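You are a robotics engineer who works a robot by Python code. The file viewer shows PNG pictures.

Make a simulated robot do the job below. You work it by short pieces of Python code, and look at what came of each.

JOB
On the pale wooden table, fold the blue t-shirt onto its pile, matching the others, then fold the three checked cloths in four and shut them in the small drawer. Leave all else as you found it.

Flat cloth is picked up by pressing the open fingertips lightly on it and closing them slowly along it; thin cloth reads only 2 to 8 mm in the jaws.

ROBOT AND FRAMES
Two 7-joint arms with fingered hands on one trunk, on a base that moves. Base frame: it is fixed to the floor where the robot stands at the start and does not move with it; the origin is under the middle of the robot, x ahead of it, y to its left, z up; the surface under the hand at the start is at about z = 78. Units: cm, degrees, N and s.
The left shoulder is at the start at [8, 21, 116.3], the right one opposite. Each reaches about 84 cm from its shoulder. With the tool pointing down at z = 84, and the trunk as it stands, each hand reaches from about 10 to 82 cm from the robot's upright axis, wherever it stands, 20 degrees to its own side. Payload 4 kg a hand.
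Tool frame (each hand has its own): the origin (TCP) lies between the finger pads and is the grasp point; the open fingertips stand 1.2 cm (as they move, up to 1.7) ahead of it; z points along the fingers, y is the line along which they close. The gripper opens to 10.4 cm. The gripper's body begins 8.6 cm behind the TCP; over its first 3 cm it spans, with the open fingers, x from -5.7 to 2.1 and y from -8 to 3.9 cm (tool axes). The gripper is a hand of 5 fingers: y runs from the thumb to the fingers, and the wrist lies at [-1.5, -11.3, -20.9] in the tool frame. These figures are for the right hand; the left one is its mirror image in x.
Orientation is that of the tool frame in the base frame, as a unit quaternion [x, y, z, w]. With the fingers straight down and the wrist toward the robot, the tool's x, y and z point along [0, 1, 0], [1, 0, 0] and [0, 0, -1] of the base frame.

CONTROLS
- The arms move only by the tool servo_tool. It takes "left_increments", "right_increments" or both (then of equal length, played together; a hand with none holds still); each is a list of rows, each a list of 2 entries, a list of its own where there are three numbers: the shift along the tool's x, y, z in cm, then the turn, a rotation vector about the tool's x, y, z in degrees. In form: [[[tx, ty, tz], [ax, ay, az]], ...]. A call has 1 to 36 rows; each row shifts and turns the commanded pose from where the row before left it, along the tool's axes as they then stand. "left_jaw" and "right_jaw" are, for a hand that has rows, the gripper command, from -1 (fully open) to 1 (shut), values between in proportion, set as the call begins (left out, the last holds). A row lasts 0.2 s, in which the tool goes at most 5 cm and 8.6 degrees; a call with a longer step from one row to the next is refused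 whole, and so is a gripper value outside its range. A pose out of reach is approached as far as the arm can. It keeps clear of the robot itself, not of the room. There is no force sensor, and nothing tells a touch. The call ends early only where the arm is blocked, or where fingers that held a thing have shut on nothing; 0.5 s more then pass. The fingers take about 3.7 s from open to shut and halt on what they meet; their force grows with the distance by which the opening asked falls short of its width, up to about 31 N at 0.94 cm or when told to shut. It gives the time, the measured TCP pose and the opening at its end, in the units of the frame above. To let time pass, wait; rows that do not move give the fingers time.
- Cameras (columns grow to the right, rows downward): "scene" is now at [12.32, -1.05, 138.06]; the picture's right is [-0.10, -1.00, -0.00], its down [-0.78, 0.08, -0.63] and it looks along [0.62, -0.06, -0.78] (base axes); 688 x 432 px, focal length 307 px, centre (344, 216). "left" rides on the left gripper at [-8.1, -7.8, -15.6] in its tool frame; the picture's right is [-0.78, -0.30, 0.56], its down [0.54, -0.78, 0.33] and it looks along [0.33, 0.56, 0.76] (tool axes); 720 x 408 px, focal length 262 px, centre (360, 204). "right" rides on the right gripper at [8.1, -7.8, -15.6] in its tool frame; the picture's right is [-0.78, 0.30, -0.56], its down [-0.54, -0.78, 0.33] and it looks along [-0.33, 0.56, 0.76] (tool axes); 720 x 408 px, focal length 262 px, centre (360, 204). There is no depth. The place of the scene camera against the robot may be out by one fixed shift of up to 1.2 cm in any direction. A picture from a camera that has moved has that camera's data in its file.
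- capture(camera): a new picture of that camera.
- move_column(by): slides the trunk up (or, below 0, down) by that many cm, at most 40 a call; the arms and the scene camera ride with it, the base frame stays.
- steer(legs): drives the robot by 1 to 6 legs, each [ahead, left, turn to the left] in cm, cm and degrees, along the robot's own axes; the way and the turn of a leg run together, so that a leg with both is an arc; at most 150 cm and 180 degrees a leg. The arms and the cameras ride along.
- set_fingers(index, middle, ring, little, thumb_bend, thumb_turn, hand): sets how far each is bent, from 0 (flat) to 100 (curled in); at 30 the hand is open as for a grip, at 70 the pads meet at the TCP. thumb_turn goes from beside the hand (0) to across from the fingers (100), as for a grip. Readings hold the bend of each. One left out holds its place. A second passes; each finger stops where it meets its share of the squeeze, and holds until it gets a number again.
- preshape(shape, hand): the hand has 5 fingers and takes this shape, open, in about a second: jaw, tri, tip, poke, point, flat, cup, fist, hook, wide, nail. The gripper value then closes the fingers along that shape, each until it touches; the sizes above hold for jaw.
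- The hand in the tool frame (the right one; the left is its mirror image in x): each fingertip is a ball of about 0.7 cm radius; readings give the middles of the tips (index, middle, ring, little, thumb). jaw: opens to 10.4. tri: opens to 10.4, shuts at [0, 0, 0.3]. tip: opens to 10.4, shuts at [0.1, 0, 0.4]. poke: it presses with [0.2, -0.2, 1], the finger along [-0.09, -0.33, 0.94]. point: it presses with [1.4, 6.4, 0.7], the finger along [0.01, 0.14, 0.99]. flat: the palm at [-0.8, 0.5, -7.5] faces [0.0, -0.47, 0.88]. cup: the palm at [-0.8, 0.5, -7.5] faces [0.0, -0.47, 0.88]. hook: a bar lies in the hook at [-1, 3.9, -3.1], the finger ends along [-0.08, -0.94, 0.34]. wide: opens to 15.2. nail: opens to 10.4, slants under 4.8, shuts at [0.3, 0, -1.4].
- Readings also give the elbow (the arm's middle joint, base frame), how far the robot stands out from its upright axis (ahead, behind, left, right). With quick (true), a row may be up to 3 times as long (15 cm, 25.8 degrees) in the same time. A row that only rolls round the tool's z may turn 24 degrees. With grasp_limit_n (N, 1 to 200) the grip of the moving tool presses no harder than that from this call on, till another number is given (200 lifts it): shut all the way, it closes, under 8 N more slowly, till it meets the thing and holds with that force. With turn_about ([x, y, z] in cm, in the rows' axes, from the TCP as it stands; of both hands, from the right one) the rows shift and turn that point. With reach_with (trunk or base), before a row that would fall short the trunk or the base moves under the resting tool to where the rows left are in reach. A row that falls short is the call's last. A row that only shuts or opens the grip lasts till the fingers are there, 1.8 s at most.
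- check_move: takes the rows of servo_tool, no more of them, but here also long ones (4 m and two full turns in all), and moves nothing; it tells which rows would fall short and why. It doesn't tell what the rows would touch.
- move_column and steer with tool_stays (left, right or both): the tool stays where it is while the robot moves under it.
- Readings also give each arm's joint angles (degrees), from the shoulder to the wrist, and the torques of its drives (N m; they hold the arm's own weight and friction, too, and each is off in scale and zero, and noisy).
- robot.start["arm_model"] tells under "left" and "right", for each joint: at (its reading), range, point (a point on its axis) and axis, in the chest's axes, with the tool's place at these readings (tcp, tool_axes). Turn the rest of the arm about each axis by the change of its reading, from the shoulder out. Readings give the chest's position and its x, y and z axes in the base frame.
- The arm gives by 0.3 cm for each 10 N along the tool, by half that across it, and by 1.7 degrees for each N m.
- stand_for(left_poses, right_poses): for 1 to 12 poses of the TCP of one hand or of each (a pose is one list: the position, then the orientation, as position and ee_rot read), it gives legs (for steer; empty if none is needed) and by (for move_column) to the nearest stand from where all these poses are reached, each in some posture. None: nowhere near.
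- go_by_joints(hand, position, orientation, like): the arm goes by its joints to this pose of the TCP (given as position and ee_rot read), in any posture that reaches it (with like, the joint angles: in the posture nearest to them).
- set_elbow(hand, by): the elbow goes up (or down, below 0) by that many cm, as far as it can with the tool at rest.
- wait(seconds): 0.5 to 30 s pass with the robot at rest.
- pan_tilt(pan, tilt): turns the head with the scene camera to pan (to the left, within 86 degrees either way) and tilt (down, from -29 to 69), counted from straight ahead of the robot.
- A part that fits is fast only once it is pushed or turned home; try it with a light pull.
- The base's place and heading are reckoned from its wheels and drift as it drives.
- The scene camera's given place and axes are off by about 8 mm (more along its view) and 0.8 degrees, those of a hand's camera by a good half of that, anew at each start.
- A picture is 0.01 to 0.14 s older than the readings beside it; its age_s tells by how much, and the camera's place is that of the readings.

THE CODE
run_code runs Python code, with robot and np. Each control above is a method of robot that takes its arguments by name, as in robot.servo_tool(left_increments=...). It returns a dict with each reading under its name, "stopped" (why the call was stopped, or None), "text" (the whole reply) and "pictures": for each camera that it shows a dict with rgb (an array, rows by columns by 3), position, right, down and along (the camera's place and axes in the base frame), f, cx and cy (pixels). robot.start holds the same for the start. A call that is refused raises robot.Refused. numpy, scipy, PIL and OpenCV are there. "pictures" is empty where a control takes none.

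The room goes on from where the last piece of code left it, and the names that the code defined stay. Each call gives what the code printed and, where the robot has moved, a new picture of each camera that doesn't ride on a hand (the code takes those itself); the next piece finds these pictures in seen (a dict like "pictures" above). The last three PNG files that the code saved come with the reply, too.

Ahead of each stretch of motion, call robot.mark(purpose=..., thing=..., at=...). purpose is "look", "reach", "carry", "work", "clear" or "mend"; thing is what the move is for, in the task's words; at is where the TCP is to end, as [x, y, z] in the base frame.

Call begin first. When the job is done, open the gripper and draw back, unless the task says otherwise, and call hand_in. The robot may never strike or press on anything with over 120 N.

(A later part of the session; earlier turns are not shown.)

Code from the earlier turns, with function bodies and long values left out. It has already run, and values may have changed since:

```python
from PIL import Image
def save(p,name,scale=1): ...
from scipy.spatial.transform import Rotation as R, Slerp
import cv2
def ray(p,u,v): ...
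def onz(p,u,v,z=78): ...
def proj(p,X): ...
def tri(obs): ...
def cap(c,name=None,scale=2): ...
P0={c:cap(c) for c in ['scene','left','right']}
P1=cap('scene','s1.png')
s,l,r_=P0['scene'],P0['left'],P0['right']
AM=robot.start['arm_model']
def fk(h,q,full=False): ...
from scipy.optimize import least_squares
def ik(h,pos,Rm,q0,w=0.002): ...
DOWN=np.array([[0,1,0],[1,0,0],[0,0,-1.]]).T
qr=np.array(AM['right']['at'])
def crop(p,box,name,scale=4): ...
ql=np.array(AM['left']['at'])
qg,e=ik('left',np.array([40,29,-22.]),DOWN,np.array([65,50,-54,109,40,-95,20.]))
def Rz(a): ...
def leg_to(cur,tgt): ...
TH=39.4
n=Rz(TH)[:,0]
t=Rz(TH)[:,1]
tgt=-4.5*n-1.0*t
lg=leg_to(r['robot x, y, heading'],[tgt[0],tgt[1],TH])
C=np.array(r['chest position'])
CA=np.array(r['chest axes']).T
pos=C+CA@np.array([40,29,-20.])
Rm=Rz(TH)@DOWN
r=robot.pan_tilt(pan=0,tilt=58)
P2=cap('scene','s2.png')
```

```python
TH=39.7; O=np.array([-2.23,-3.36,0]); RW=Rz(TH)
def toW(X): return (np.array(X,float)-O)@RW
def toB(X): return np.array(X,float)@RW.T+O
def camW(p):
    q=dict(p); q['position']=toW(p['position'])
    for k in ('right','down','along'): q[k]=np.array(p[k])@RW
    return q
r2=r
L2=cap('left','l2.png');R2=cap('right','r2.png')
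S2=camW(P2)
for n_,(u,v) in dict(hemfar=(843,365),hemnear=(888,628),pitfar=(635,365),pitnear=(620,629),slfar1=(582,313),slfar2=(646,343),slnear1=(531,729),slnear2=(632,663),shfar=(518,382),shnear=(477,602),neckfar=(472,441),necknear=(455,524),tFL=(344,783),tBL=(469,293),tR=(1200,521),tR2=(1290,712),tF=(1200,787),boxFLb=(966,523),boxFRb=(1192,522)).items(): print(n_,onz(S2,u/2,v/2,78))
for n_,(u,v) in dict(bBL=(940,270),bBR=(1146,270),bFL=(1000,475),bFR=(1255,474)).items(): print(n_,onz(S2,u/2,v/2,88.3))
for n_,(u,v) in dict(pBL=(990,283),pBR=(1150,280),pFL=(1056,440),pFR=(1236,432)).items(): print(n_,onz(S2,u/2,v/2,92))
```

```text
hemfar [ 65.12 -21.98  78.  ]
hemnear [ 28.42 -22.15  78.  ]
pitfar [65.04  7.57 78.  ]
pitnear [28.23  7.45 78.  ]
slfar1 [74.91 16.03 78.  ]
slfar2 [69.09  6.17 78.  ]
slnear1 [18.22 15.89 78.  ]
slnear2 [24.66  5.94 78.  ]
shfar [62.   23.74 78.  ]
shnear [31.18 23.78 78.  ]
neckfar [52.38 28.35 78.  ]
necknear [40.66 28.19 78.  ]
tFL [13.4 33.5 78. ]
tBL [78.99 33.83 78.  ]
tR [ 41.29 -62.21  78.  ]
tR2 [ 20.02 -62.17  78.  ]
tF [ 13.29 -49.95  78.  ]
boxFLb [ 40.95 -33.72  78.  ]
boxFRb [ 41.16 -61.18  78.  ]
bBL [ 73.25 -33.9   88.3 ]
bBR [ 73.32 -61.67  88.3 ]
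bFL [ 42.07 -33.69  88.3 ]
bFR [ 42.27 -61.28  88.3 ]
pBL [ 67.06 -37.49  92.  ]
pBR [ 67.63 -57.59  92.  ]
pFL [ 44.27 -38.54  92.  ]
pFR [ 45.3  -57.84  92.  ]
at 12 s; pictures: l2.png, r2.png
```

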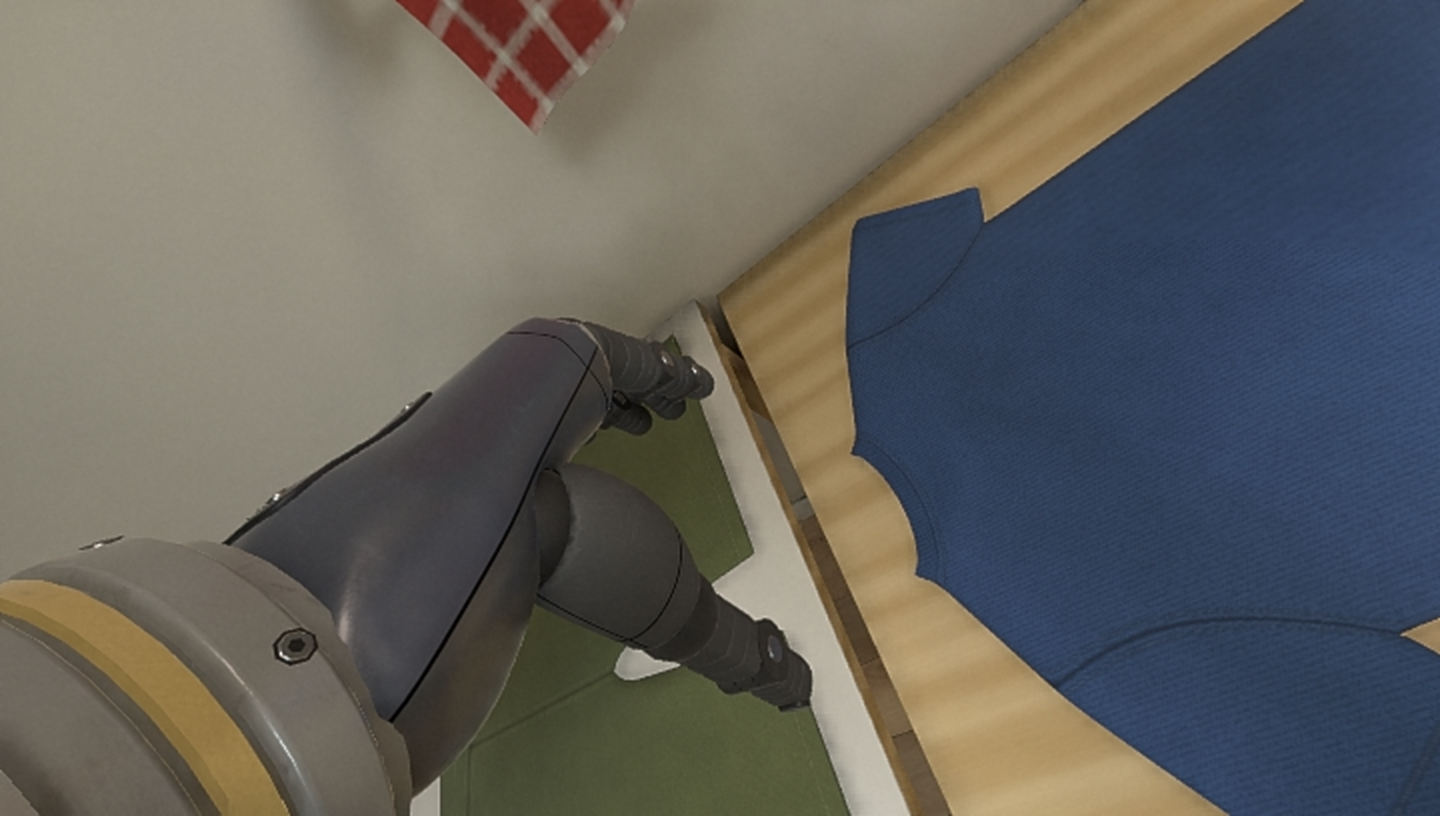

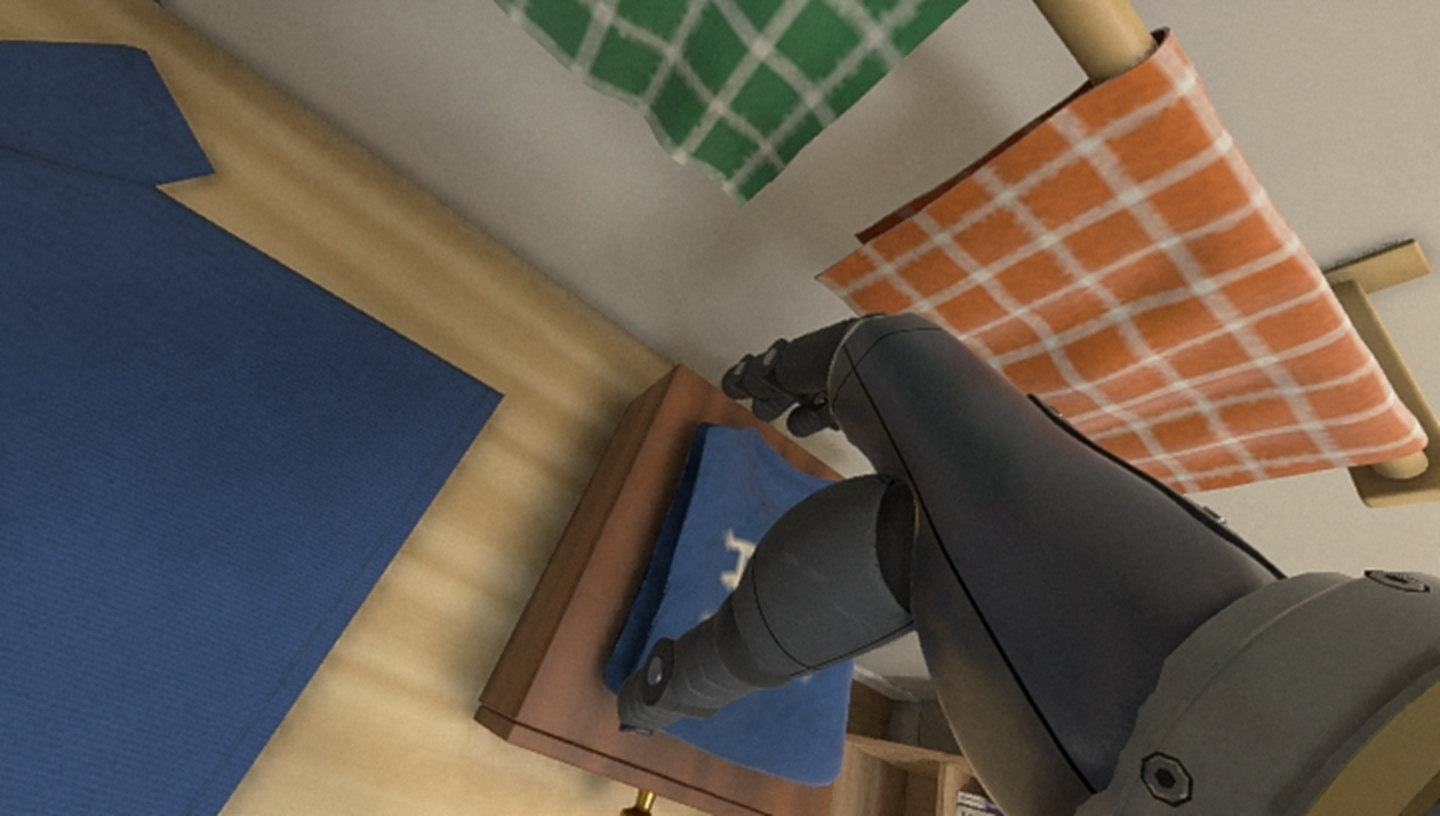

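```python
OBS={}
def addview(name,p,cam,stand,pts): OBS[name]=dict(p=camW(p),cam=cam,stand=stand,pts=pts)
addview('S2',P2,'scene',1,dict(hemfar=(843,365),hemnear=(888,628),pitfar=(635,365),pitnear=(620,629),slfar1=(582,313),slfar2=(646,343),shfar=(518,382),shnear=(477,602),neckfar=(472,441),necknear=(455,524),tBL=(469,293),boxFLb=(966,523),boxFRb=(1192,522),bBL=(940,270),bBR=(1146,270),bFL=(1000,478),bFR=(1256,478),boxBLb=(913,330),redBL=(385,160),redBR=(637,150),greenBL=(697,152),greenBR=(962,146),orangeBL=(1015,149),knob=(1112,522),slnear1=(531,729),slnear2=(632,663),tFL=(344,783)))
addview('L2',L2,'left',1,dict(slfar1=(857,220),slfar2=(977,187),pitfar=(984,223),shfar=(847,346),neckfar=(853,452),necknear=(917,575),shnear=(1055,685),pitnear=(1400,634),tBL=(719,297),redBR=(537,133)))
addview('R2',R2,'right',1,dict(slfar2=(214,173),pitfar=(156,186),slfar1=(145,47),hemfar=(504,396),bBL=(679,364),boxBLb=(627,403),boxFLb=(474,716),bFL=(508,740),greenBR=(745,203),orangeBL=(816,276)))
addview('S0',P0['scene'],'scene',0,dict(hemfar=(481,444),pitfar=(235,600),slfar2=(235,569),slfar1=(117,592),boxFLb=(684,503),bFL=(683,450),bBL=(504,306),boxBLb=(525,370),bBR=(664,218),bFR=(841,323),boxFRb=(828,383),greenBL=(82,316),greenBR=(413,167),orangeBL=(472,154),tFR=(1022,498),knob=(781,422)))
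addview('L0',P0['left'],'left',0,dict(hemfar=(800,438),pitfar=(638,800),slfar2=(615,749),bBL=(718,228),boxBLb=(790,300),boxFLb=(1290,377),bFL=(1370,266)))
addview('R0',P0['right'],'right',0,dict(boxFLb=(88,378),boxFRb=(576,364),bFR=(627,302),knob=(398,373)))
addview('S1',P1,'scene',0,dict(slfar1=(666,467),slfar2=(728,510),pitfar=(715,532),tBL=(555,432),redBL=(495,286),redBR=(755,295),greenBL=(817,310),greenBR=(1132,331),orangeBL=(1199,342),bBL=(1080,481),boxBLb=(1044,540),boxFLb=(1130,813),bFL=(1193,779)))
ONT=['hemfar','hemnear','pitfar','pitnear','slfar1','slfar2','shfar','shnear','neckfar','necknear','slnear1','slnear2','tBL','tFL','tFR','boxBLb']
ONB=['bBL','bBR','bFL','bFR']
def corr(p,e,odo=None):
    M=np.array([p['right'],p['down'],p['along']]).T
    U,_,Vt=np.linalg.svd(M);M=U@Vt
    pos=p['position']+M@e[:3]; M2=M@R.from_rotvec(np.radians(e[3:6])).as_matrix()
    if odo is not None:
        Ro=Rz(odo[2]); pos=Ro@pos+np.array([odo[0],odo[1],0]); M2=Ro@M2
    q=dict(p);q['position']=pos;q['right'],q['down'],q['along']=M2.T
    return q
def tipW(r,h,i): return toW(np.array(r[h+'_position'])+R.from_quat(r[h+'_ee_rot']).apply(r[h+'_fingertips'][i]))
KN=[('S2',tipW(r2,'right',4),(1074,309)),('S2',tipW(r2,'left',4),(324,455)),('S2',tipW(r2,'right',0),(1020,210)),('S2',tipW(r2,'left',0),(373,335)),
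    ('L2',tipW(r2,'left',0),(697,380)),('R2',tipW(r2,'right',0),(739,381))]
def BA(zfix=None):
    names=sorted({k for o in OBS.values() for k in o['pts']})
    X0=[]
    for k in names:
        ob=[(o['p'],o['pts'][k][0]/2,o['pts'][k][1]/2) for o in OBS.values() if k in o['pts']]
        X0.append(tri(ob)[0] if len(ob)>1 and k not in ONT else onz(*ob[0],78))
    x0=np.r_[np.zeros(21),78,88.3,np.ravel(X0)]
    def f(x,show=False):
        E=dict(scene=x[:6],left=x[6:12],right=x[12:18]);odo=x[18:21];X=dict(zip(names,x[23:].reshape(-1,3)))
        res=[x[:3]/0.7,x[3:6]/0.5,x[6:9]/0.3,x[9:12]/0.3,x[12:15]/0.3,x[15:18]/0.3,odo/np.array([.5,.5,.5])]
        Q={n:corr(o['p'],E[o['cam']],odo if o['stand']==0 else None) for n,o in OBS.items()}
        for n,o in OBS.items():
            for k,uv in o['pts'].items():
                d=proj(Q[n],X[k])-np.array(uv)/2; res.append(d/0.7)
                if show and np.abs(d).max()>1.3: print(n,k,d)
        for n,Xk,uv in KN:
            d=proj(Q[n],Xk)-np.array(uv)/2; res.append(d/2)
            if show: print('tip',n,d)
        res.append([(X[k][2]-x[21])/0.1 for k in ONT]);res.append([(X[k][2]-x[22])/0.1 for k in ONB])
        if zfix: res.append([(x[21]-zfix)/0.1])
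        return np.concatenate(res)
    s=least_squares(f,x0,loss='soft_l1');x=s.x;f(x,True)
    cov=np.linalg.inv(s.jac.T@s.jac)
    print('cost',s.cost,'E',x[:6],x[6:12],x[12:18],'odo',x[18:21],'zt,zb',x[21:23],np.sqrt(np.diag(cov))[21:23])
    return dict(scene=x[:6],left=x[6:12],right=x[12:18]),dict(zip(names,x[23:].reshape(-1,3)))
E,PT=BA()
for k,v in PT.items(): print(k,v)
```

```text
S2 pitnear [-1.85  0.35]
S2 bBL [-1.37  0.75]
S2 bFL [1.03 2.72]
S2 redBR [  0.22 -25.9 ]
S2 greenBR [-0.27 -1.73]
L2 redBR [75.24  0.15]
S0 boxFLb [0.63 1.49]
S1 pitfar [-1.55 -0.4 ]
S1 redBR [-1.88  0.26]
S1 bBL [ 0.23 -1.68]
S1 boxFLb [-0.07  3.39]
S1 bFL [ 0.46 -1.69]
tip S2 [-0.77  0.44]
tip S2 [-2.59 -1.91]
tip S2 [ 0.41 -0.77]
tip S2 [-0.37 -0.02]
tip L2 [2.09 1.87]
tip R2 [2.19 1.71]
cost 197.78159118856166 E [-0.22  0.61  0.34 -0.06 -0.55  0.29] [-0.18 -0.34 -0.27 -0.12  0.24  0.23] [ 0.07 -0.46  0.54 -0.26  0.34 -0.  ] odo [ 0.18 -0.14  1.  ] zt,zb [78.15 88.85] [0.38 0.39]
bBL [ 70.93 -31.69  88.84]
bBR [ 71.17 -58.78  88.85]
bFL [ 39.88 -31.89  88.86]
bFR [ 40.32 -58.3   88.84]
boxBLb [ 70.52 -31.58  78.16]
boxFLb [ 39.87 -31.94  78.59]
boxFRb [ 39.92 -58.26  78.89]
greenBL [ 62.93  -0.2  111.47]
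greenBR [ 62.76 -24.33 112.39]
hemfar [ 63.98 -20.61  78.15]
hemnear [ 27.77 -20.85  78.15]
knob [ 37.48 -45.06  84.14]
neckfar [51.72 29.12 78.15]
necknear [40.17 29.25 78.14]
orangeBL [ 63.45 -29.73 111.4 ]
pitfar [64.27  8.56 78.09]
pitnear [27.57  8.75 78.14]
redBL [ 63.92  29.86 110.3 ]
redBR [-7432.83  -691.23  4372.89]
shfar [61.49 24.64 78.15]
shnear [30.62 24.78 78.14]
slfar1 [74.07 16.99 78.18]
slfar2 [67.86  7.17 78.23]
slnear1 [17.73 16.72 78.15]
slnear2 [24.1   6.85 78.15]
tBL [78.04 34.49 78.16]
tFL [12.95 34.27 78.15]
tFR [ 14.01 -59.99  78.15]
at 12 s; pictures: none, as the robot has not moved
```

```python
OBS['L2']['pts']['redBL']=OBS['L2']['pts'].pop('redBR')
OBS['S2']['pts']['bFL']=(998,484); OBS['S2']['pts']['bFR']=(1256,482)
OBS['S1']['pts'].pop('boxFLb')
E,PT=BA()
for k,v in PT.items(): print(k,v)
def capW(c,name=None,scale=2): return corr(camW(cap(c,name,scale)),E[c])
S2c=corr(camW(P2),E['scene']);R2c=corr(camW(R2),E['right'])
crop(P2,(470,120,640,280),'c1.png',7)
crop(R2,(280,180,450,408),'c2.png',5)
```

```text
S2 pitnear [-1.84  0.16]
S2 bFL [1.75 0.45]
S2 greenBR [-0.24 -1.62]
S0 boxFLb [0.56 1.48]
S1 pitfar [-1.52 -0.29]
S1 bBL [ 0.39 -1.45]
tip S2 [-0.56  1.18]
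tip S2 [-2.45 -1.36]
tip S2 [ 0.69 -0.23]
tip S2 [-0.28  0.39]
tip L2 [1.12 2.06]
tip R2 [2.4  2.13]
cost 45.34975755636587 E [-0.23  0.43  0.34 -0.16 -0.56  0.26] [ 0.02 -0.34 -0.35 -0.07 -0.05  0.21] [ 0.03 -0.54  0.43 -0.38  0.38  0.09] odo [0.2  0.09 0.84] zt,zb [78.19 88.89] [0.37 0.38]
bBL [ 70.87 -31.68  88.88]
bBR [ 71.14 -58.68  88.89]
bFL [ 39.79 -31.78  88.9 ]
bFR [ 40.12 -58.15  88.89]
boxBLb [ 70.49 -31.56  78.2 ]
boxFLb [ 39.8  -31.8   78.74]
boxFRb [ 39.77 -58.03  79.1 ]
greenBL [ 63.16  -0.16 111.43]
greenBR [ 62.84 -24.3  112.39]
hemfar [ 63.95 -20.58  78.19]
hemnear [ 27.82 -20.85  78.19]
knob [ 37.36 -44.86  84.38]
neckfar [51.75 29.13 78.19]
necknear [40.2  29.23 78.18]
orangeBL [ 63.59 -29.75 111.36]
pitfar [64.3   8.6  78.14]
pitnear [27.64  8.76 78.17]
redBL [ 63.96  29.89 110.39]
redBR [ 55.79   4.61 116.58]
shfar [61.53 24.66 78.19]
shnear [30.66 24.75 78.18]
slfar1 [74.14 17.02 78.22]
slfar2 [67.9   7.21 78.27]
slnear1 [17.76 16.74 78.19]
slnear2 [24.13  6.86 78.19]
tBL [78.1  34.52 78.2 ]
tFL [12.97 34.29 78.19]
tFR [ 13.91 -59.85  78.19]
at 12 s; pictures: c1.png, c2.png
```

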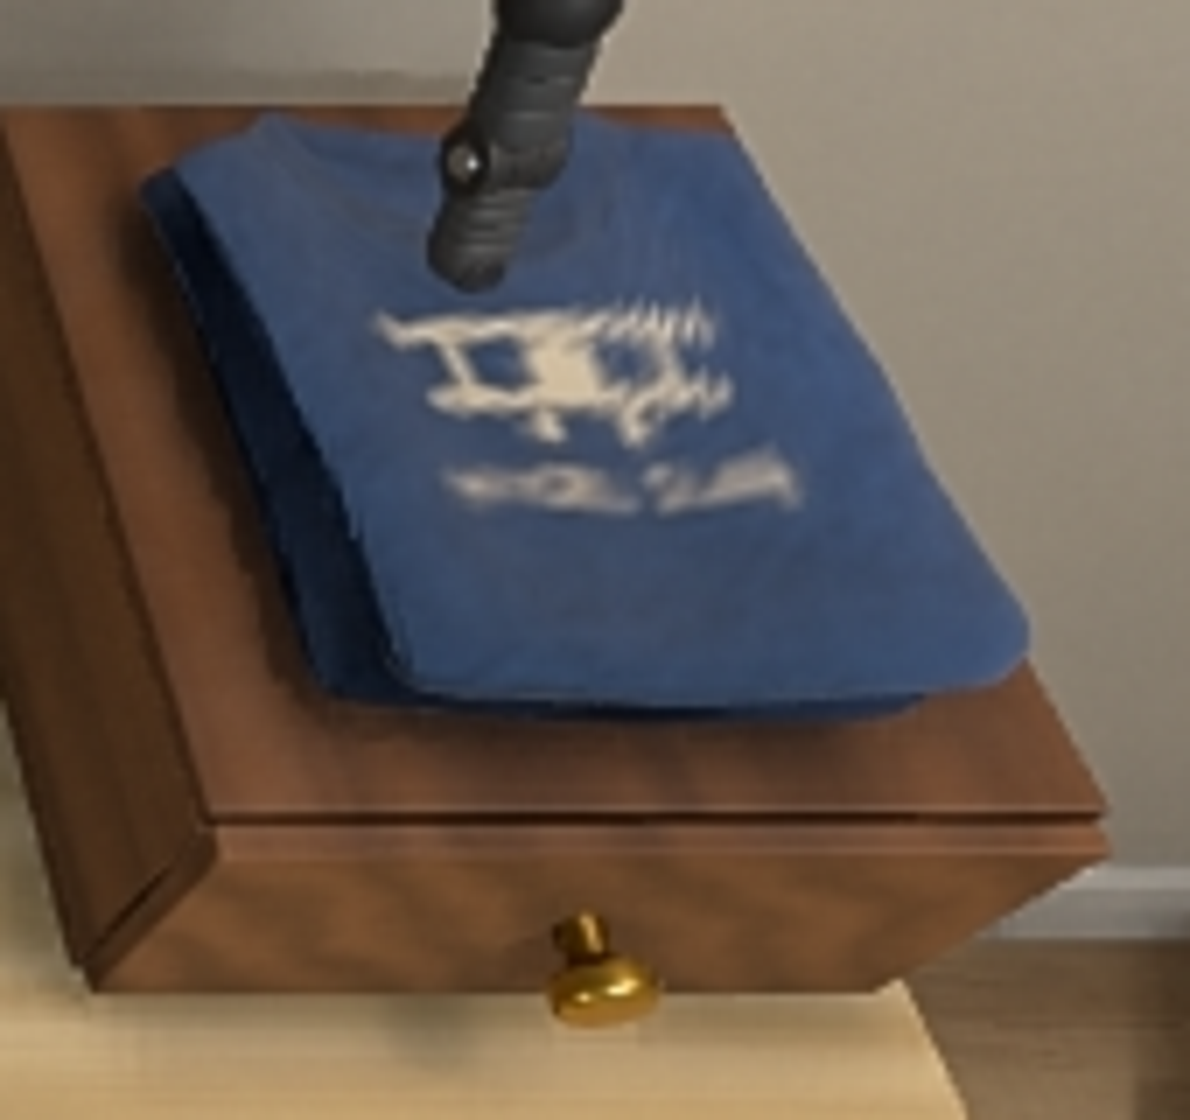

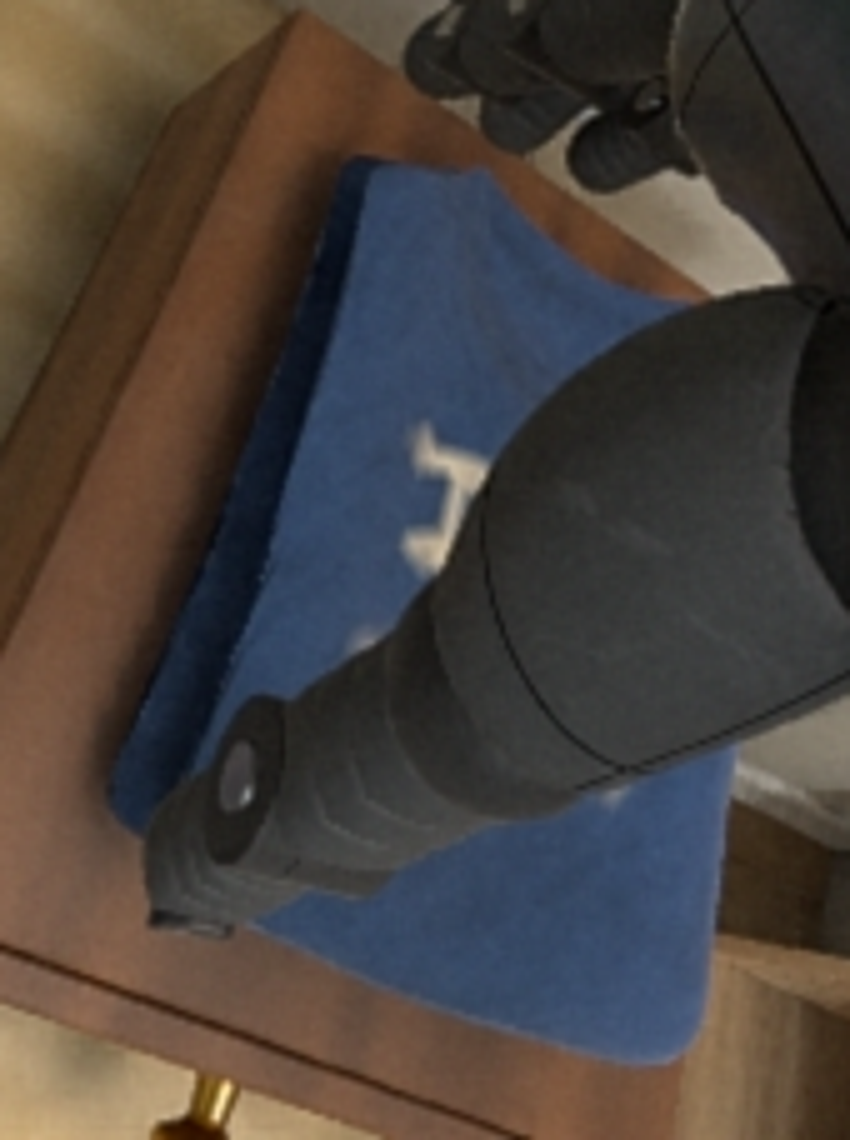

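```python
odo=np.array([0.2,0.09,0.84])
S0c=corr(camW(P0['scene']),E['scene'],odo);S1c=corr(camW(P1),E['scene'],odo);R0c=corr(camW(P0['right']),E['right'],odo);L0c=corr(camW(P0['left']),E['left'],odo)
a=lambda u,v:(S2c,470+u/7,120+v/7); b=lambda u,v:(R2c,280+u/5,180+v/5); c=lambda u,v:(S0c,240+u/6,95+v/6)
print('neckL',tri([a(268,113),b(487,168),c(262,240)]))
print('shL',tri([a(175,165),b(375,168),c(220,305)]))
print('FR',tri([a(1025,670),b(695,1055),c(955,315),(R0c,294,105)]))
print('FL',tri([a(412,688),c(635,568),(R0c,76,72)]))
print('print',tri([a(378,318),b(425,428),c(432,338),(L0c,465,25)]))
print('neckR',tri([a(585,118),c(465,127)]))
print('shR',tri([a(740,140),c(565,92)]))
print('lowFL',tri([a(322,690),b(112,810),c(590,612)]))
print('orange top L',tri([(S1c,1335/2,141/2),(R2c,1168/2,30/2)]))
print('orange back L',tri([(S1c,1205/2,306/2),(R2c,856/2,236/2),(S0c,455/2,122/2),(S2c,1023/2,115/2)]))
def onx(p,u,v,x):
    o,d=ray(p,u,v); return o+d*(x-o[0])/d[0]
for nme,(u,v) in dict(redTL=(465,102),redTR=(781,116),redBL=(495,286),redBR=(755,295),grTL=(855,119),grTR=(1247,137),grBL=(817,310),grBR=(1132,331)).items(): print(nme,onx(S1c,u/2,v/2,65 if 'T' in nme else 63.4))
print('orange TR',onx(R2c,1427/2,445/2,65))
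print(r['left_position'],toW(r['left_position']),toW(r['right_position']),toW(r['chest position']))
```

```text
neckL (array([ 67.33, -39.41,  92.28]), [array([-0.16, -0.38]), array([-1.  , -0.56]), array([ 1.02, -0.31])])
shL (array([ 64.06, -35.01,  93.17]), [array([ 0.01, -0.71]), array([-0.61, -0.22]), array([0.75, 0.26])])
FR (array([ 44.05, -54.67,  92.92]), [array([ 0.33, -1.14]), array([-3.32, -1.04]), array([ 1.8 , -0.16]), array([ 0.51, -1.61])])
FL (array([ 43.48, -36.72,  92.83]), [array([-0.26, -0.88]), array([0.5 , 0.04]), array([-0.29,  1.53])])
print (array([ 57.06, -39.65,  93.18]), [array([-0.36, -0.21]), array([-1.02, -0.91]), array([ 0.98, -0.63]), array([ 0.67, -0.04])])
neckR (array([ 61.94, -45.79,  96.97]), [array([-0.66,  0.22]), array([ 0.32, -0.45])])
shR (array([ 60.59, -49.86,  97.3 ]), [array([-1.1,  0.3]), array([ 0.55, -0.67])])
lowFL (array([ 44.33, -35.38,  91.04]), [array([ 0.6 , -0.19]), array([-1.08, -0.92]), array([ 0.43, -0.01])])
orange top L (array([ 63.91, -30.22, 126.3 ]), [array([ 0.89, -0.34]), array([-1.45, -0.14])])
orange back L (array([ 66.1 , -30.32, 113.11]), [array([0.63, 1.02]), array([ 0.2 , -0.25]), array([ 0.17, -0.35]), array([-0.86, -0.5 ])])
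redTL [ 65.    29.12 126.02]
redTR [ 65.     4.32 126.01]
redBL [ 63.4   29.52 110.75]
redBR [ 63.4    5.18 112.24]
grTL [ 65.    -0.93 126.02]
grTR [ 65.   -25.86 125.97]
grBL [ 63.4   -0.2  111.33]
grBR [ 63.4  -24.59 112.03]
orange TR [ 65.   -57.32 126.3 ]
[10.14, 44.31, 106.21] [ 39.97  28.78 106.21] [ 48.83 -28.4  111.75] [ -0.14  -0.13 126.19]
at 12 s; pictures: none, as the robot has not moved
```

```python
from scipy.interpolate import CubicSpline, PchipInterpolator
def ori(yaw=0,pitch=0,roll=0):
    return Rz(yaw)@R.from_euler('y',-pitch,degrees=True).as_matrix()@R.from_euler('x',roll,degrees=True).as_matrix()@DOWN
def meas(r,h): return toW(r[h+'_position']),RW.T@R.from_quat(r[h+'_ee_rot']).as_matrix()
def ypr(Rm):
    a=R.from_matrix(Rm@DOWN.T).as_euler('ZYX',degrees=True); return np.array([a[0],-a[1],a[2]])
CMD={}
def sync(r,hs=('left','right')):
    global LAST
    LAST=r
    for h in hs: CMD[h]=meas(r,h)
sync(r)
def cur(h): return np.r_[CMD[h][0],ypr(CMD[h][1])]
def path(h,wps,n,ease=True,even=False):
    """wps: list of [x,y,z,yaw,pitch,roll]; smooth path through them in n rows"""
    W=np.array([cur(h)]+[np.r_[w,np.zeros(6-len(w))] for w in wps],float)
    d=np.linalg.norm(np.diff(W[:,:3],axis=0),axis=1)+0.15*np.linalg.norm(np.diff(W[:,3:],axis=0),axis=1)+1e-6
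    if even: d=np.ones_like(d)
    sN=np.r_[0,np.cumsum(d)]/d.sum()
    u=np.arange(1,n+1)/n
    if ease: u=0.35*u+0.65*(0.5-0.5*np.cos(np.pi*u))
    return PchipInterpolator(sN,W)(u)
def rows_of(h,poses):
    p,Rm=CMD[h];rows=[]
    for w in poses:
        p2=np.array(w[:3]);R2_=ori(*w[3:6])
        rows.append([(Rm.T@(p2-p)).round(4).tolist(),np.degrees(R.from_matrix(Rm.T@R2_).as_rotvec()).round(4).tolist()])
        p,Rm=p2,R2_
    return rows,(p,Rm)
def jaw(w): return float(np.clip(1-2*w/10.4,-1,1))
def tips(r,h):
    p,Rm=meas(r,h); return p+np.array(r[h+'_fingertips'])@Rm.T
def report(r,hs=('left','right')):
    print('t',r['time_s'],'stopped',r['stopped'])
    for h in hs:
        p,Rm=meas(r,h)
        print(h,p,ypr(Rm),'dev',p-CMD[h][0],'w',r[h+'_grip_width'],'bend',r[h+'_bend'],'\n   q',r[h+'_joint angles'],'tq',r[h+'_joint torques'],'elb',toW(r[h+'_elbow']),'\n   tipz',tips(r,h)[:,2])
def play(L=None,Rr=None,lj=None,rj=None,check=False,quiet=False,**kw):
    global LAST
    a={};end={}
    for h,ps,j in (('left',L,lj),('right',Rr,rj)):
        if ps is None: continue
        a[h+'_increments'],end[h]=rows_of(h,ps)
        if j is not None and not check: a[h+'_jaw']=jaw(j)
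    if check:
        c=robot.check_move(**a); print(c['text'][:900]); return c
    r=robot.servo_tool(**a,**kw); LAST=r
    for h in end: CMD[h]=end[h]
    if r['stopped']: print('STOPPED',r['text'][:600])
    if not quiet: report(r,list(end))
    return r
Lp=path('left',[[52,23,91],[65,17.5,84.5],[70,16.1,81.5]],14)
Rp=path('right',[[51,-23,98],[58,-19.5,86],[60.9,-18.9,81.5]],14)
play(Lp,Rp,check=True)
play(path('left',[[52,23,91],[65,17.5,84.5],[70,16.1,79]],14),check=True)
```

```text
every row is in reach
left fingertips at the last pose, as now bent (base frame): [[46.1, 56.9, 81.2], [45.0, 58.3, 81.1], [44.0, 59.6, 81.5], [42.8, 60.6, 83.4], [36.7, 49.9, 81.3]]
right fingertips at the last pose, as now bent (base frame): [[60.7, 25.0, 81.2], [61.9, 23.8, 81.1], [63.0, 22.5, 81.5], [63.8, 21.2, 83.4], [52.1, 17.1, 81.3]]
every row is in reach
left fingertips at the last pose, as now bent (base frame): [[46.0, 56.9, 78.7], [45.0, 58.3, 78.6], [44.0, 59.6, 79.0], [42.8, 60.6, 80.9], [36.7, 49.9, 78.8]]
at 12 s; pictures: scene
```

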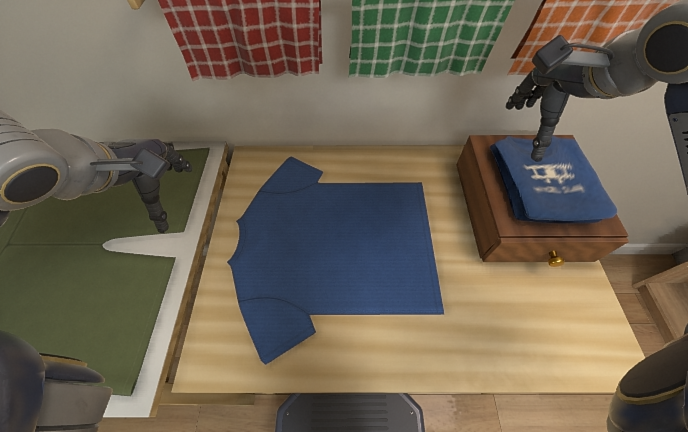

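```python
def mark(purpose,thing,atW): robot.mark(purpose=purpose,thing=thing,at=[round(float(x),1) for x in toB(atW[:3])])
mark('reach','blue t-shirt, far sleeve and hem corner',[70,16.1,79.5])
r=play(Lp,Rp,lj=3.6,rj=3.6)
print(r['left_fingertips'],r['right_fingertips'],r['chest position'])
La=capW('left','l.png');Ra=capW('right','r.png')
```

```text
t 16.4 stopped None
left [69.86 16.08 81.48] [ 0.14 -0.26  0.01] dev [-0.14 -0.02 -0.02] w 3.56 bend [56.0, 56.0, 56.0, 56.0, 56.0, 100.0] 
   q [15.5, 62.0, -84.5, 35.0, 47.3, -37.5, 35.2] tq [0.06, 15.87, 2.25, 2.12, -0.32, 0.75, 0.06] elb [ 32.52  29.88 112.  ] 
   tipz [80.99 81.06 81.48 82.8  81.13]
right [ 60.79 -18.9   81.51] [ 0.14 -0.05  0.1 ] dev [-0.11 -0.    0.01] w 3.56 bend [56.0, 56.0, 56.0, 56.0, 57.0, 100.0] 
   q [36.8, 43.9, -74.0, 67.1, 22.4, -51.6, 33.9] tq [1.44, 10.81, 3.27, 6.3, -0.2, 0.63, -0.11] elb [ 22.83 -34.86 104.3 ] 
   tipz [81.11 81.07 81.49 82.71 81.24]
[[-0.64, 2.55, 0.48], [1.03, 2.5, 0.41], [2.67, 2.59, -0.01], [4.21, 2.85, -1.33], [-0.04, -2.63, 0.36]] [[0.61, 2.4, 0.4], [-1.16, 2.44, 0.44], [-2.74, 2.64, 0.01], [-4.15, 2.8, -1.21], [-0.03, -2.54, 0.27]] [-2.11, -3.47, 126.26]
at 16 s; pictures: scene, l.png, r.png
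```

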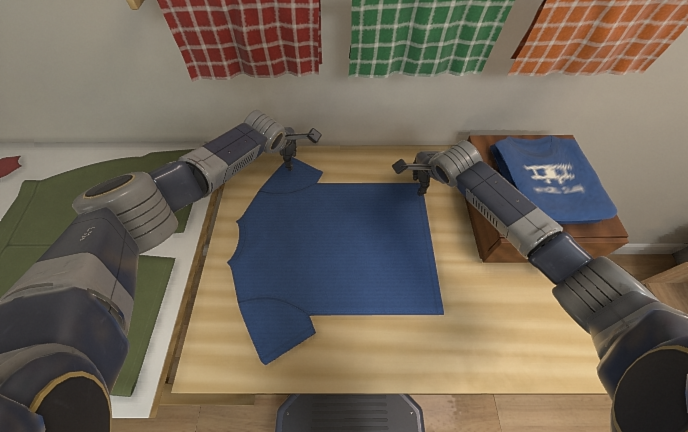

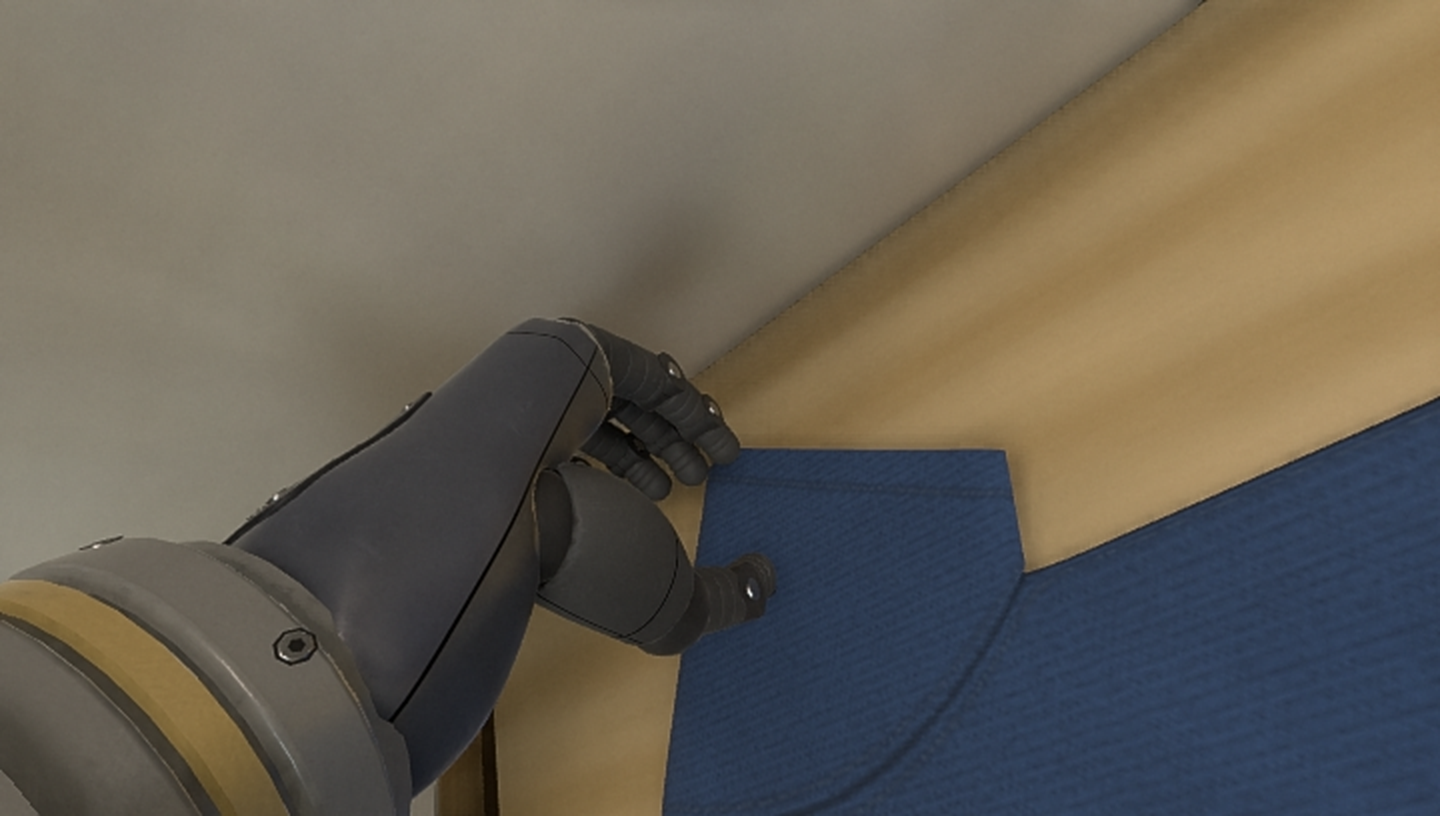

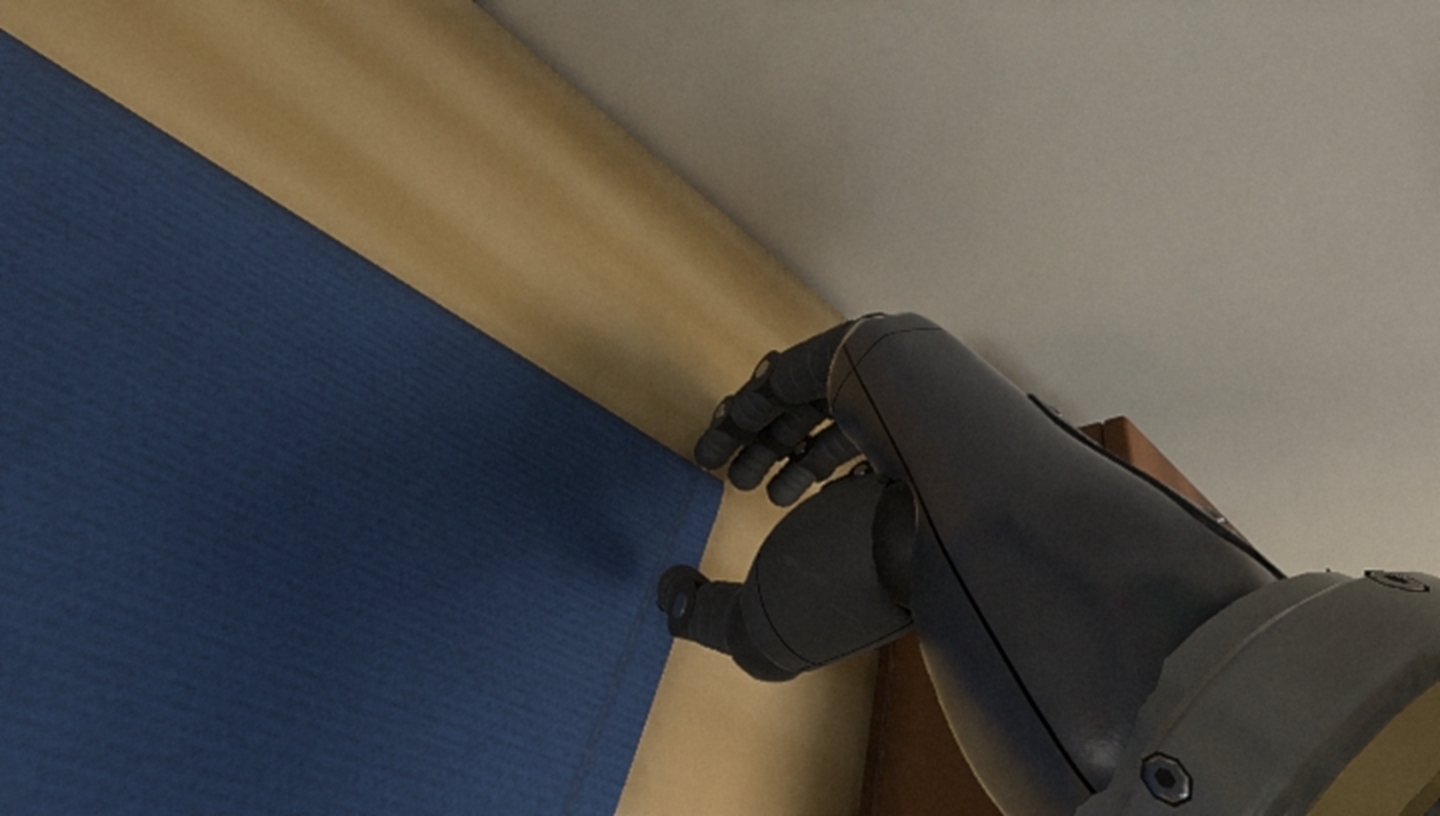

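```python
addview('La',cap('left'),'left',1,dict(slfar2=(1004,450),pitfar=(1025,573)))
addview('Ra',cap('right'),'right',1,dict(hemfar=(723,483)))
KN+= [('La',tipW(r,'left',0),(724,448)),('La',tipW(r,'left',1),(689,468)),('Ra',tipW(r,'right',0),(712,453)),('Ra',tipW(r,'right',1),(746,472))]
OBS['S1']['pts'].pop('redBR',None);OBS['S2']['pts'].pop('redBR',None)
E,PT=BA()
for k in ONT: print(k,PT[k])
```

```text
S2 pitnear [-1.81  0.2 ]
S2 bFL [1.84 0.52]
S2 greenBR [-0.08 -1.69]
S0 boxFLb [0.6  1.56]
S1 pitfar [-1.89 -0.3 ]
S1 bBL [ 0.25 -1.49]
tip S2 [-1.12  1.01]
tip S2 [-2.73 -1.31]
tip S2 [ 0.15 -0.33]
tip S2 [-0.58  0.46]
tip L2 [0.82 2.24]
tip R2 [1.09 1.22]
tip La [-0.68 -0.23]
tip La [0.52 0.64]
tip Ra [ 0.45 -0.01]
tip Ra [1.01 1.55]
cost 47.10716575331989 E [-0.21  0.45  0.31 -0.15 -0.53  0.31] [ 0.03 -0.34 -0.32 -0.02 -0.01  0.22] [ 0.14 -0.47  0.46 -0.39  0.38  0.13] odo [0.22 0.02 0.85] zt,zb [78.1  88.77] [0.24 0.27]
hemfar [ 63.99 -20.69  78.09]
hemnear [ 27.8  -20.93  78.1 ]
pitfar [64.39  8.59 78.01]
pitnear [27.65  8.72 78.09]
slfar1 [74.22 16.95 78.14]
slfar2 [67.94  7.06 78.25]
shfar [61.6  24.61 78.1 ]
shnear [30.68 24.74 78.09]
neckfar [51.81 29.1  78.1 ]
necknear [40.24 29.21 78.09]
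slnear1 [17.77 16.72 78.1 ]
slnear2 [24.14  6.83 78.1 ]
tBL [78.21 34.47 78.11]
tFL [12.98 34.31 78.1 ]
tFR [ 13.85 -60.01  78.1 ]
boxBLb [ 70.55 -31.71  78.11]
at 16 s; pictures: none, as the robot has not moved
```

```python
r=play(path('left',[[70.1,15.9,79.15]],4),path('right',[[60.9,-18.9,79.15]],4))
print(r['left_fingertips'],r['right_fingertips'])
```

```text
t 17.7 stopped None
left [70.03 15.93 79.35] [ 0.14  0.05 -0.1 ] dev [-0.07  0.03  0.2 ] w 3.56 bend [57.0, 57.0, 56.0, 56.0, 56.0, 100.0] 
   q [12.0, 60.4, -83.1, 28.4, 48.6, -33.5, 32.7] tq [-1.22, 12.23, 1.44, 1.42, -0.18, 0.59, 0.06] elb [ 32.59  28.26 111.3 ] 
   tipz [78.87 78.94 79.36 80.67 78.99]
right [ 60.77 -18.93  79.33] [ 0.14 -0.05  0.1 ] dev [-0.13 -0.03  0.18] w 3.56 bend [56.0, 56.0, 56.0, 56.0, 57.0, 100.0] 
   q [35.6, 42.5, -73.8, 63.3, 21.2, -47.8, 33.9] tq [-0.3, 9.38, 2.46, 5.41, -0.03, 0.31, -0.08] elb [ 22.7  -34.23 103.8 ] 
   tipz [78.93 78.89 79.31 80.53 79.06]
[[-0.64, 2.55, 0.48], [1.03, 2.5, 0.41], [2.67, 2.59, -0.01], [4.21, 2.85, -1.33], [-0.04, -2.63, 0.36]] [[0.61, 2.4, 0.4], [-1.16, 2.44, 0.44], [-2.74, 2.64, 0.01], [-4.15, 2.8, -1.21], [-0.03, -2.54, 0.27]]
at 18 s; pictures: scene
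```

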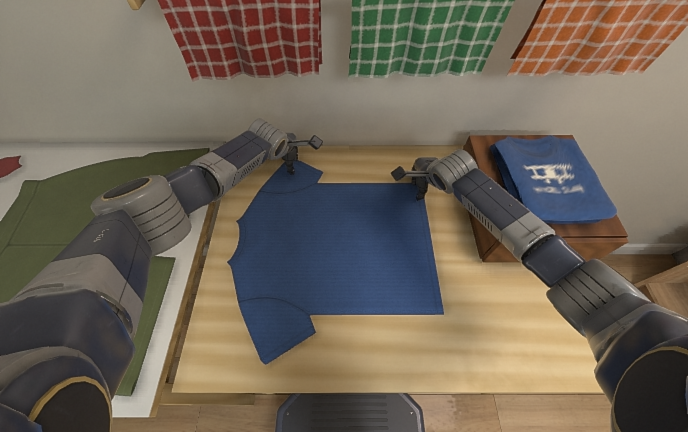

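```python
def hold(h,n,dz=0,k=2):
    c=cur(h); P=np.tile(c,(n,1)); P[:,2]+=dz*np.minimum(np.arange(1,n+1)/k,1); return P
mark('work','blue t-shirt, fold the far side in',[39,16,81])
r=play(hold('left',8,-0.1),hold('right',8,-0.1),lj=0,rj=0)
print(r['left_fingertips'],r['right_fingertips'])
def hands(box=True):
    global La,Ra
    La=capW('left');Ra=capW('right')
    im=Image.new('RGB',(1440,816))
    im.paste(Image.fromarray(La['rgb']).crop((290,150,530,408)).resize((720,774),Image.BICUBIC),(0,0))
    im.paste(Image.fromarray(Ra['rgb']).crop((190,150,430,408)).resize((720,774),Image.BICUBIC),(720,0))
    a=np.array(im).astype(float); a=255*(a/255)**0.7
    Image.fromarray(a.astype(np.uint8)).save('h.png')
hands()
```

```text
t 21.2 stopped None
left [70.03 15.84 79.38] [ 0.14  0.05 -0.1 ] dev [-0.07 -0.06  0.33] w 0.0 bend [69.0, 71.0, 72.0, 72.0, 70.0, 100.0] 
   q [11.7, 60.5, -82.9, 28.1, 48.9, -33.4, 32.4] tq [-0.79, 11.39, 1.02, 1.2, -0.14, 0.28, -0.03] elb [ 32.61  28.11 111.3 ] 
   tipz [78.89 78.98 79.34 80.57 79.  ]
right [ 60.79 -18.87  79.41] [0.14 0.1  0.05] dev [-0.11  0.03  0.36] w 0.0 bend [68.0, 71.0, 72.0, 72.0, 71.0, 100.0] 
   q [35.4, 42.6, -73.7, 63.2, 21.3, -47.8, 33.9] tq [0.69, 8.25, 2.0, 4.55, -0.11, 0.18, -0.12] elb [ 22.76 -34.16 103.8 ] 
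   tipz [78.88 78.95 79.35 80.59 79.15]
[[-0.68, 0.44, 0.49], [0.99, 0.21, 0.4], [2.68, 0.02, 0.04], [4.21, 0.05, -1.2], [0.03, -0.82, 0.38]] [[0.67, 0.41, 0.53], [-1.07, 0.35, 0.46], [-2.72, -0.05, 0.06], [-4.33, 0.2, -1.18], [-0.03, -0.56, 0.26]]
at 21 s; pictures: scene, h.png
```

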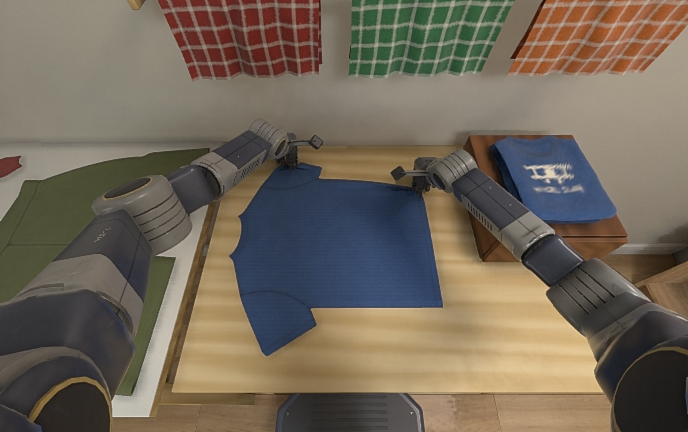

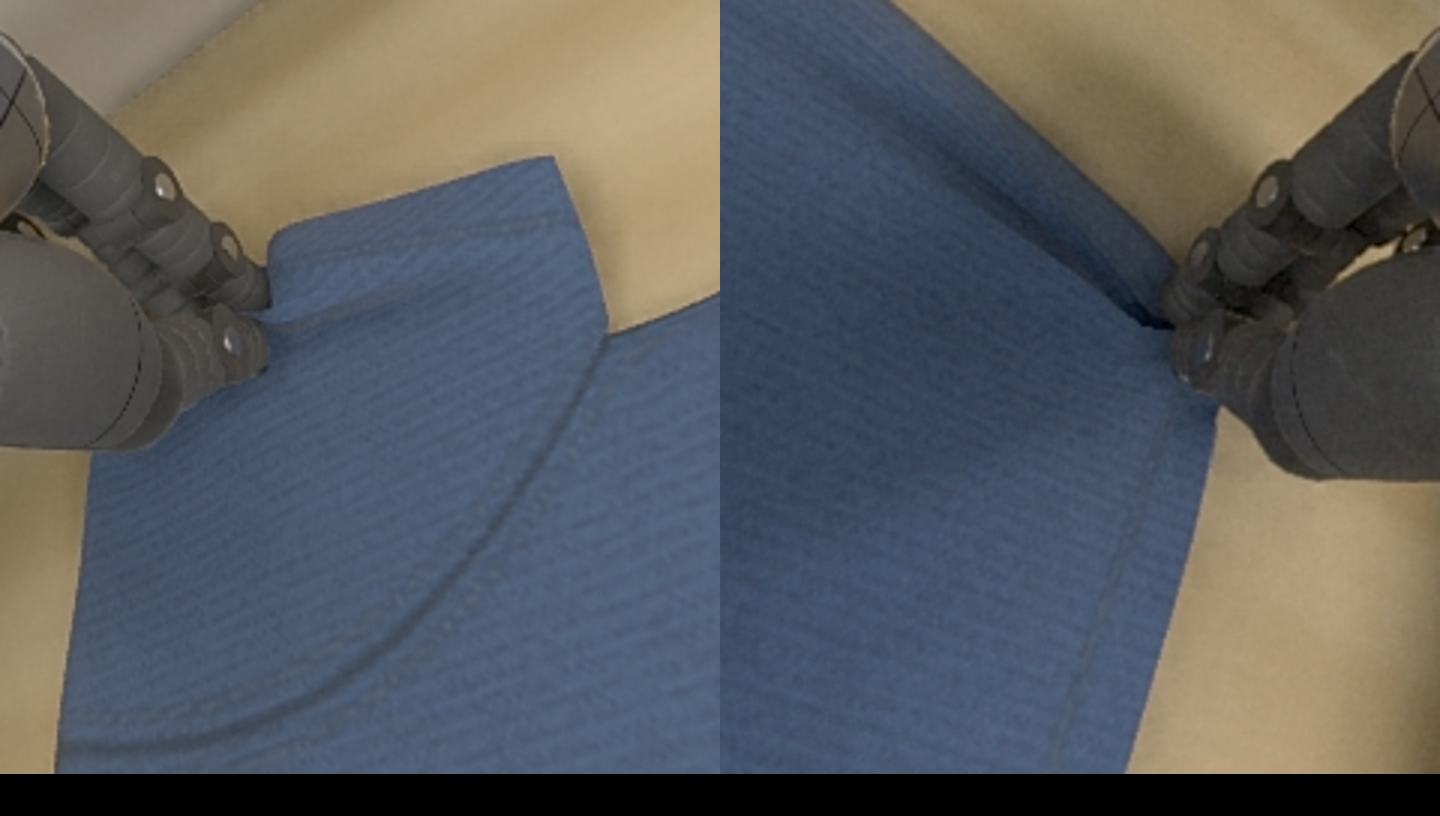

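```python
def topview(p,z=78.2,box=(8,82,-35,38),res=12,name=None,grid=True):
    x0,x1,y0,y1=box
    xs=x1-(np.arange(int((x1-x0)*res))+.5)/res; ys=y1-(np.arange(int((y1-y0)*res))+.5)/res
    X,Y=np.meshgrid(xs,ys,indexing='ij')
    Pw=np.stack([X,Y,np.full_like(X,z)],-1)
    uv=proj(p,Pw)-0.5
    behind=((Pw-p['position'])@p['along'])<=0; uv[behind]=-10
    im=cv2.remap(np.ascontiguousarray(p['rgb']),uv[...,0].astype(np.float32),uv[...,1].astype(np.float32),cv2.INTER_CUBIC)
    im=(255*(im/255.)**0.75).astype(np.uint8)
    if grid:
        ov=im.copy()
        for x in range(int(np.ceil(x0/5)*5),int(x1)+1,5):
            v=int(round((x1-x)*res)); cv2.line(ov,(0,v),(im.shape[1],v),(255,255,255),1); cv2.putText(im,str(x),(2,v-2),0,0.45,(255,0,255),1);cv2.putText(ov,str(x),(2,v-2),0,0.45,(255,0,255),1)
        for y in range(int(np.ceil(y0/5)*5),int(y1)+1,5):
            u=int(round((y1-y)*res)); cv2.line(ov,(u,0),(u,im.shape[0]),(255,255,255),1); cv2.putText(im,str(y),(u+2,12),0,0.45,(255,0,255),1);cv2.putText(ov,str(y),(u+2,12),0,0.45,(255,0,255),1)
        im=cv2.addWeighted(ov,0.3,im,0.7,0)
    if name: Image.fromarray(im).save(name)
    return im
S=capW('scene'); topview(S,name='t.png')
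r=play(path('left',[[69,15.9,82.5]],4),path('right',[[60.3,-18.9,81.5]],4))
hands()
```

```text
t 22.5 stopped None
left [68.83 15.87 82.48] [ 0.14 -0.26  0.01] dev [-0.17 -0.03 -0.02] w 0.0 bend [69.0, 71.0, 72.0, 72.0, 70.0, 100.0] 
   q [18.9, 61.7, -84.7, 41.8, 43.6, -40.7, 38.6] tq [0.2, 15.39, 2.95, 2.37, -0.42, 0.68, 0.01] elb [ 31.88  31.31 111.9 ] 
   tipz [81.99 82.08 82.44 83.68 82.1 ]
right [ 60.2  -18.92  81.54] [ 0.14 -0.2   0.16] dev [-0.1  -0.02  0.04] w 0.0 bend [70.0, 71.0, 72.0, 72.0, 71.0, 100.0] 
   q [38.2, 43.4, -75.0, 68.8, 21.9, -52.2, 34.4] tq [1.45, 10.44, 3.32, 6.89, -0.35, 0.47, -0.1] elb [ 22.35 -35.12 104.1 ] 
   tipz [81.2  81.08 81.47 82.71 81.34]
at 22 s; pictures: scene, t.png, h.png
```

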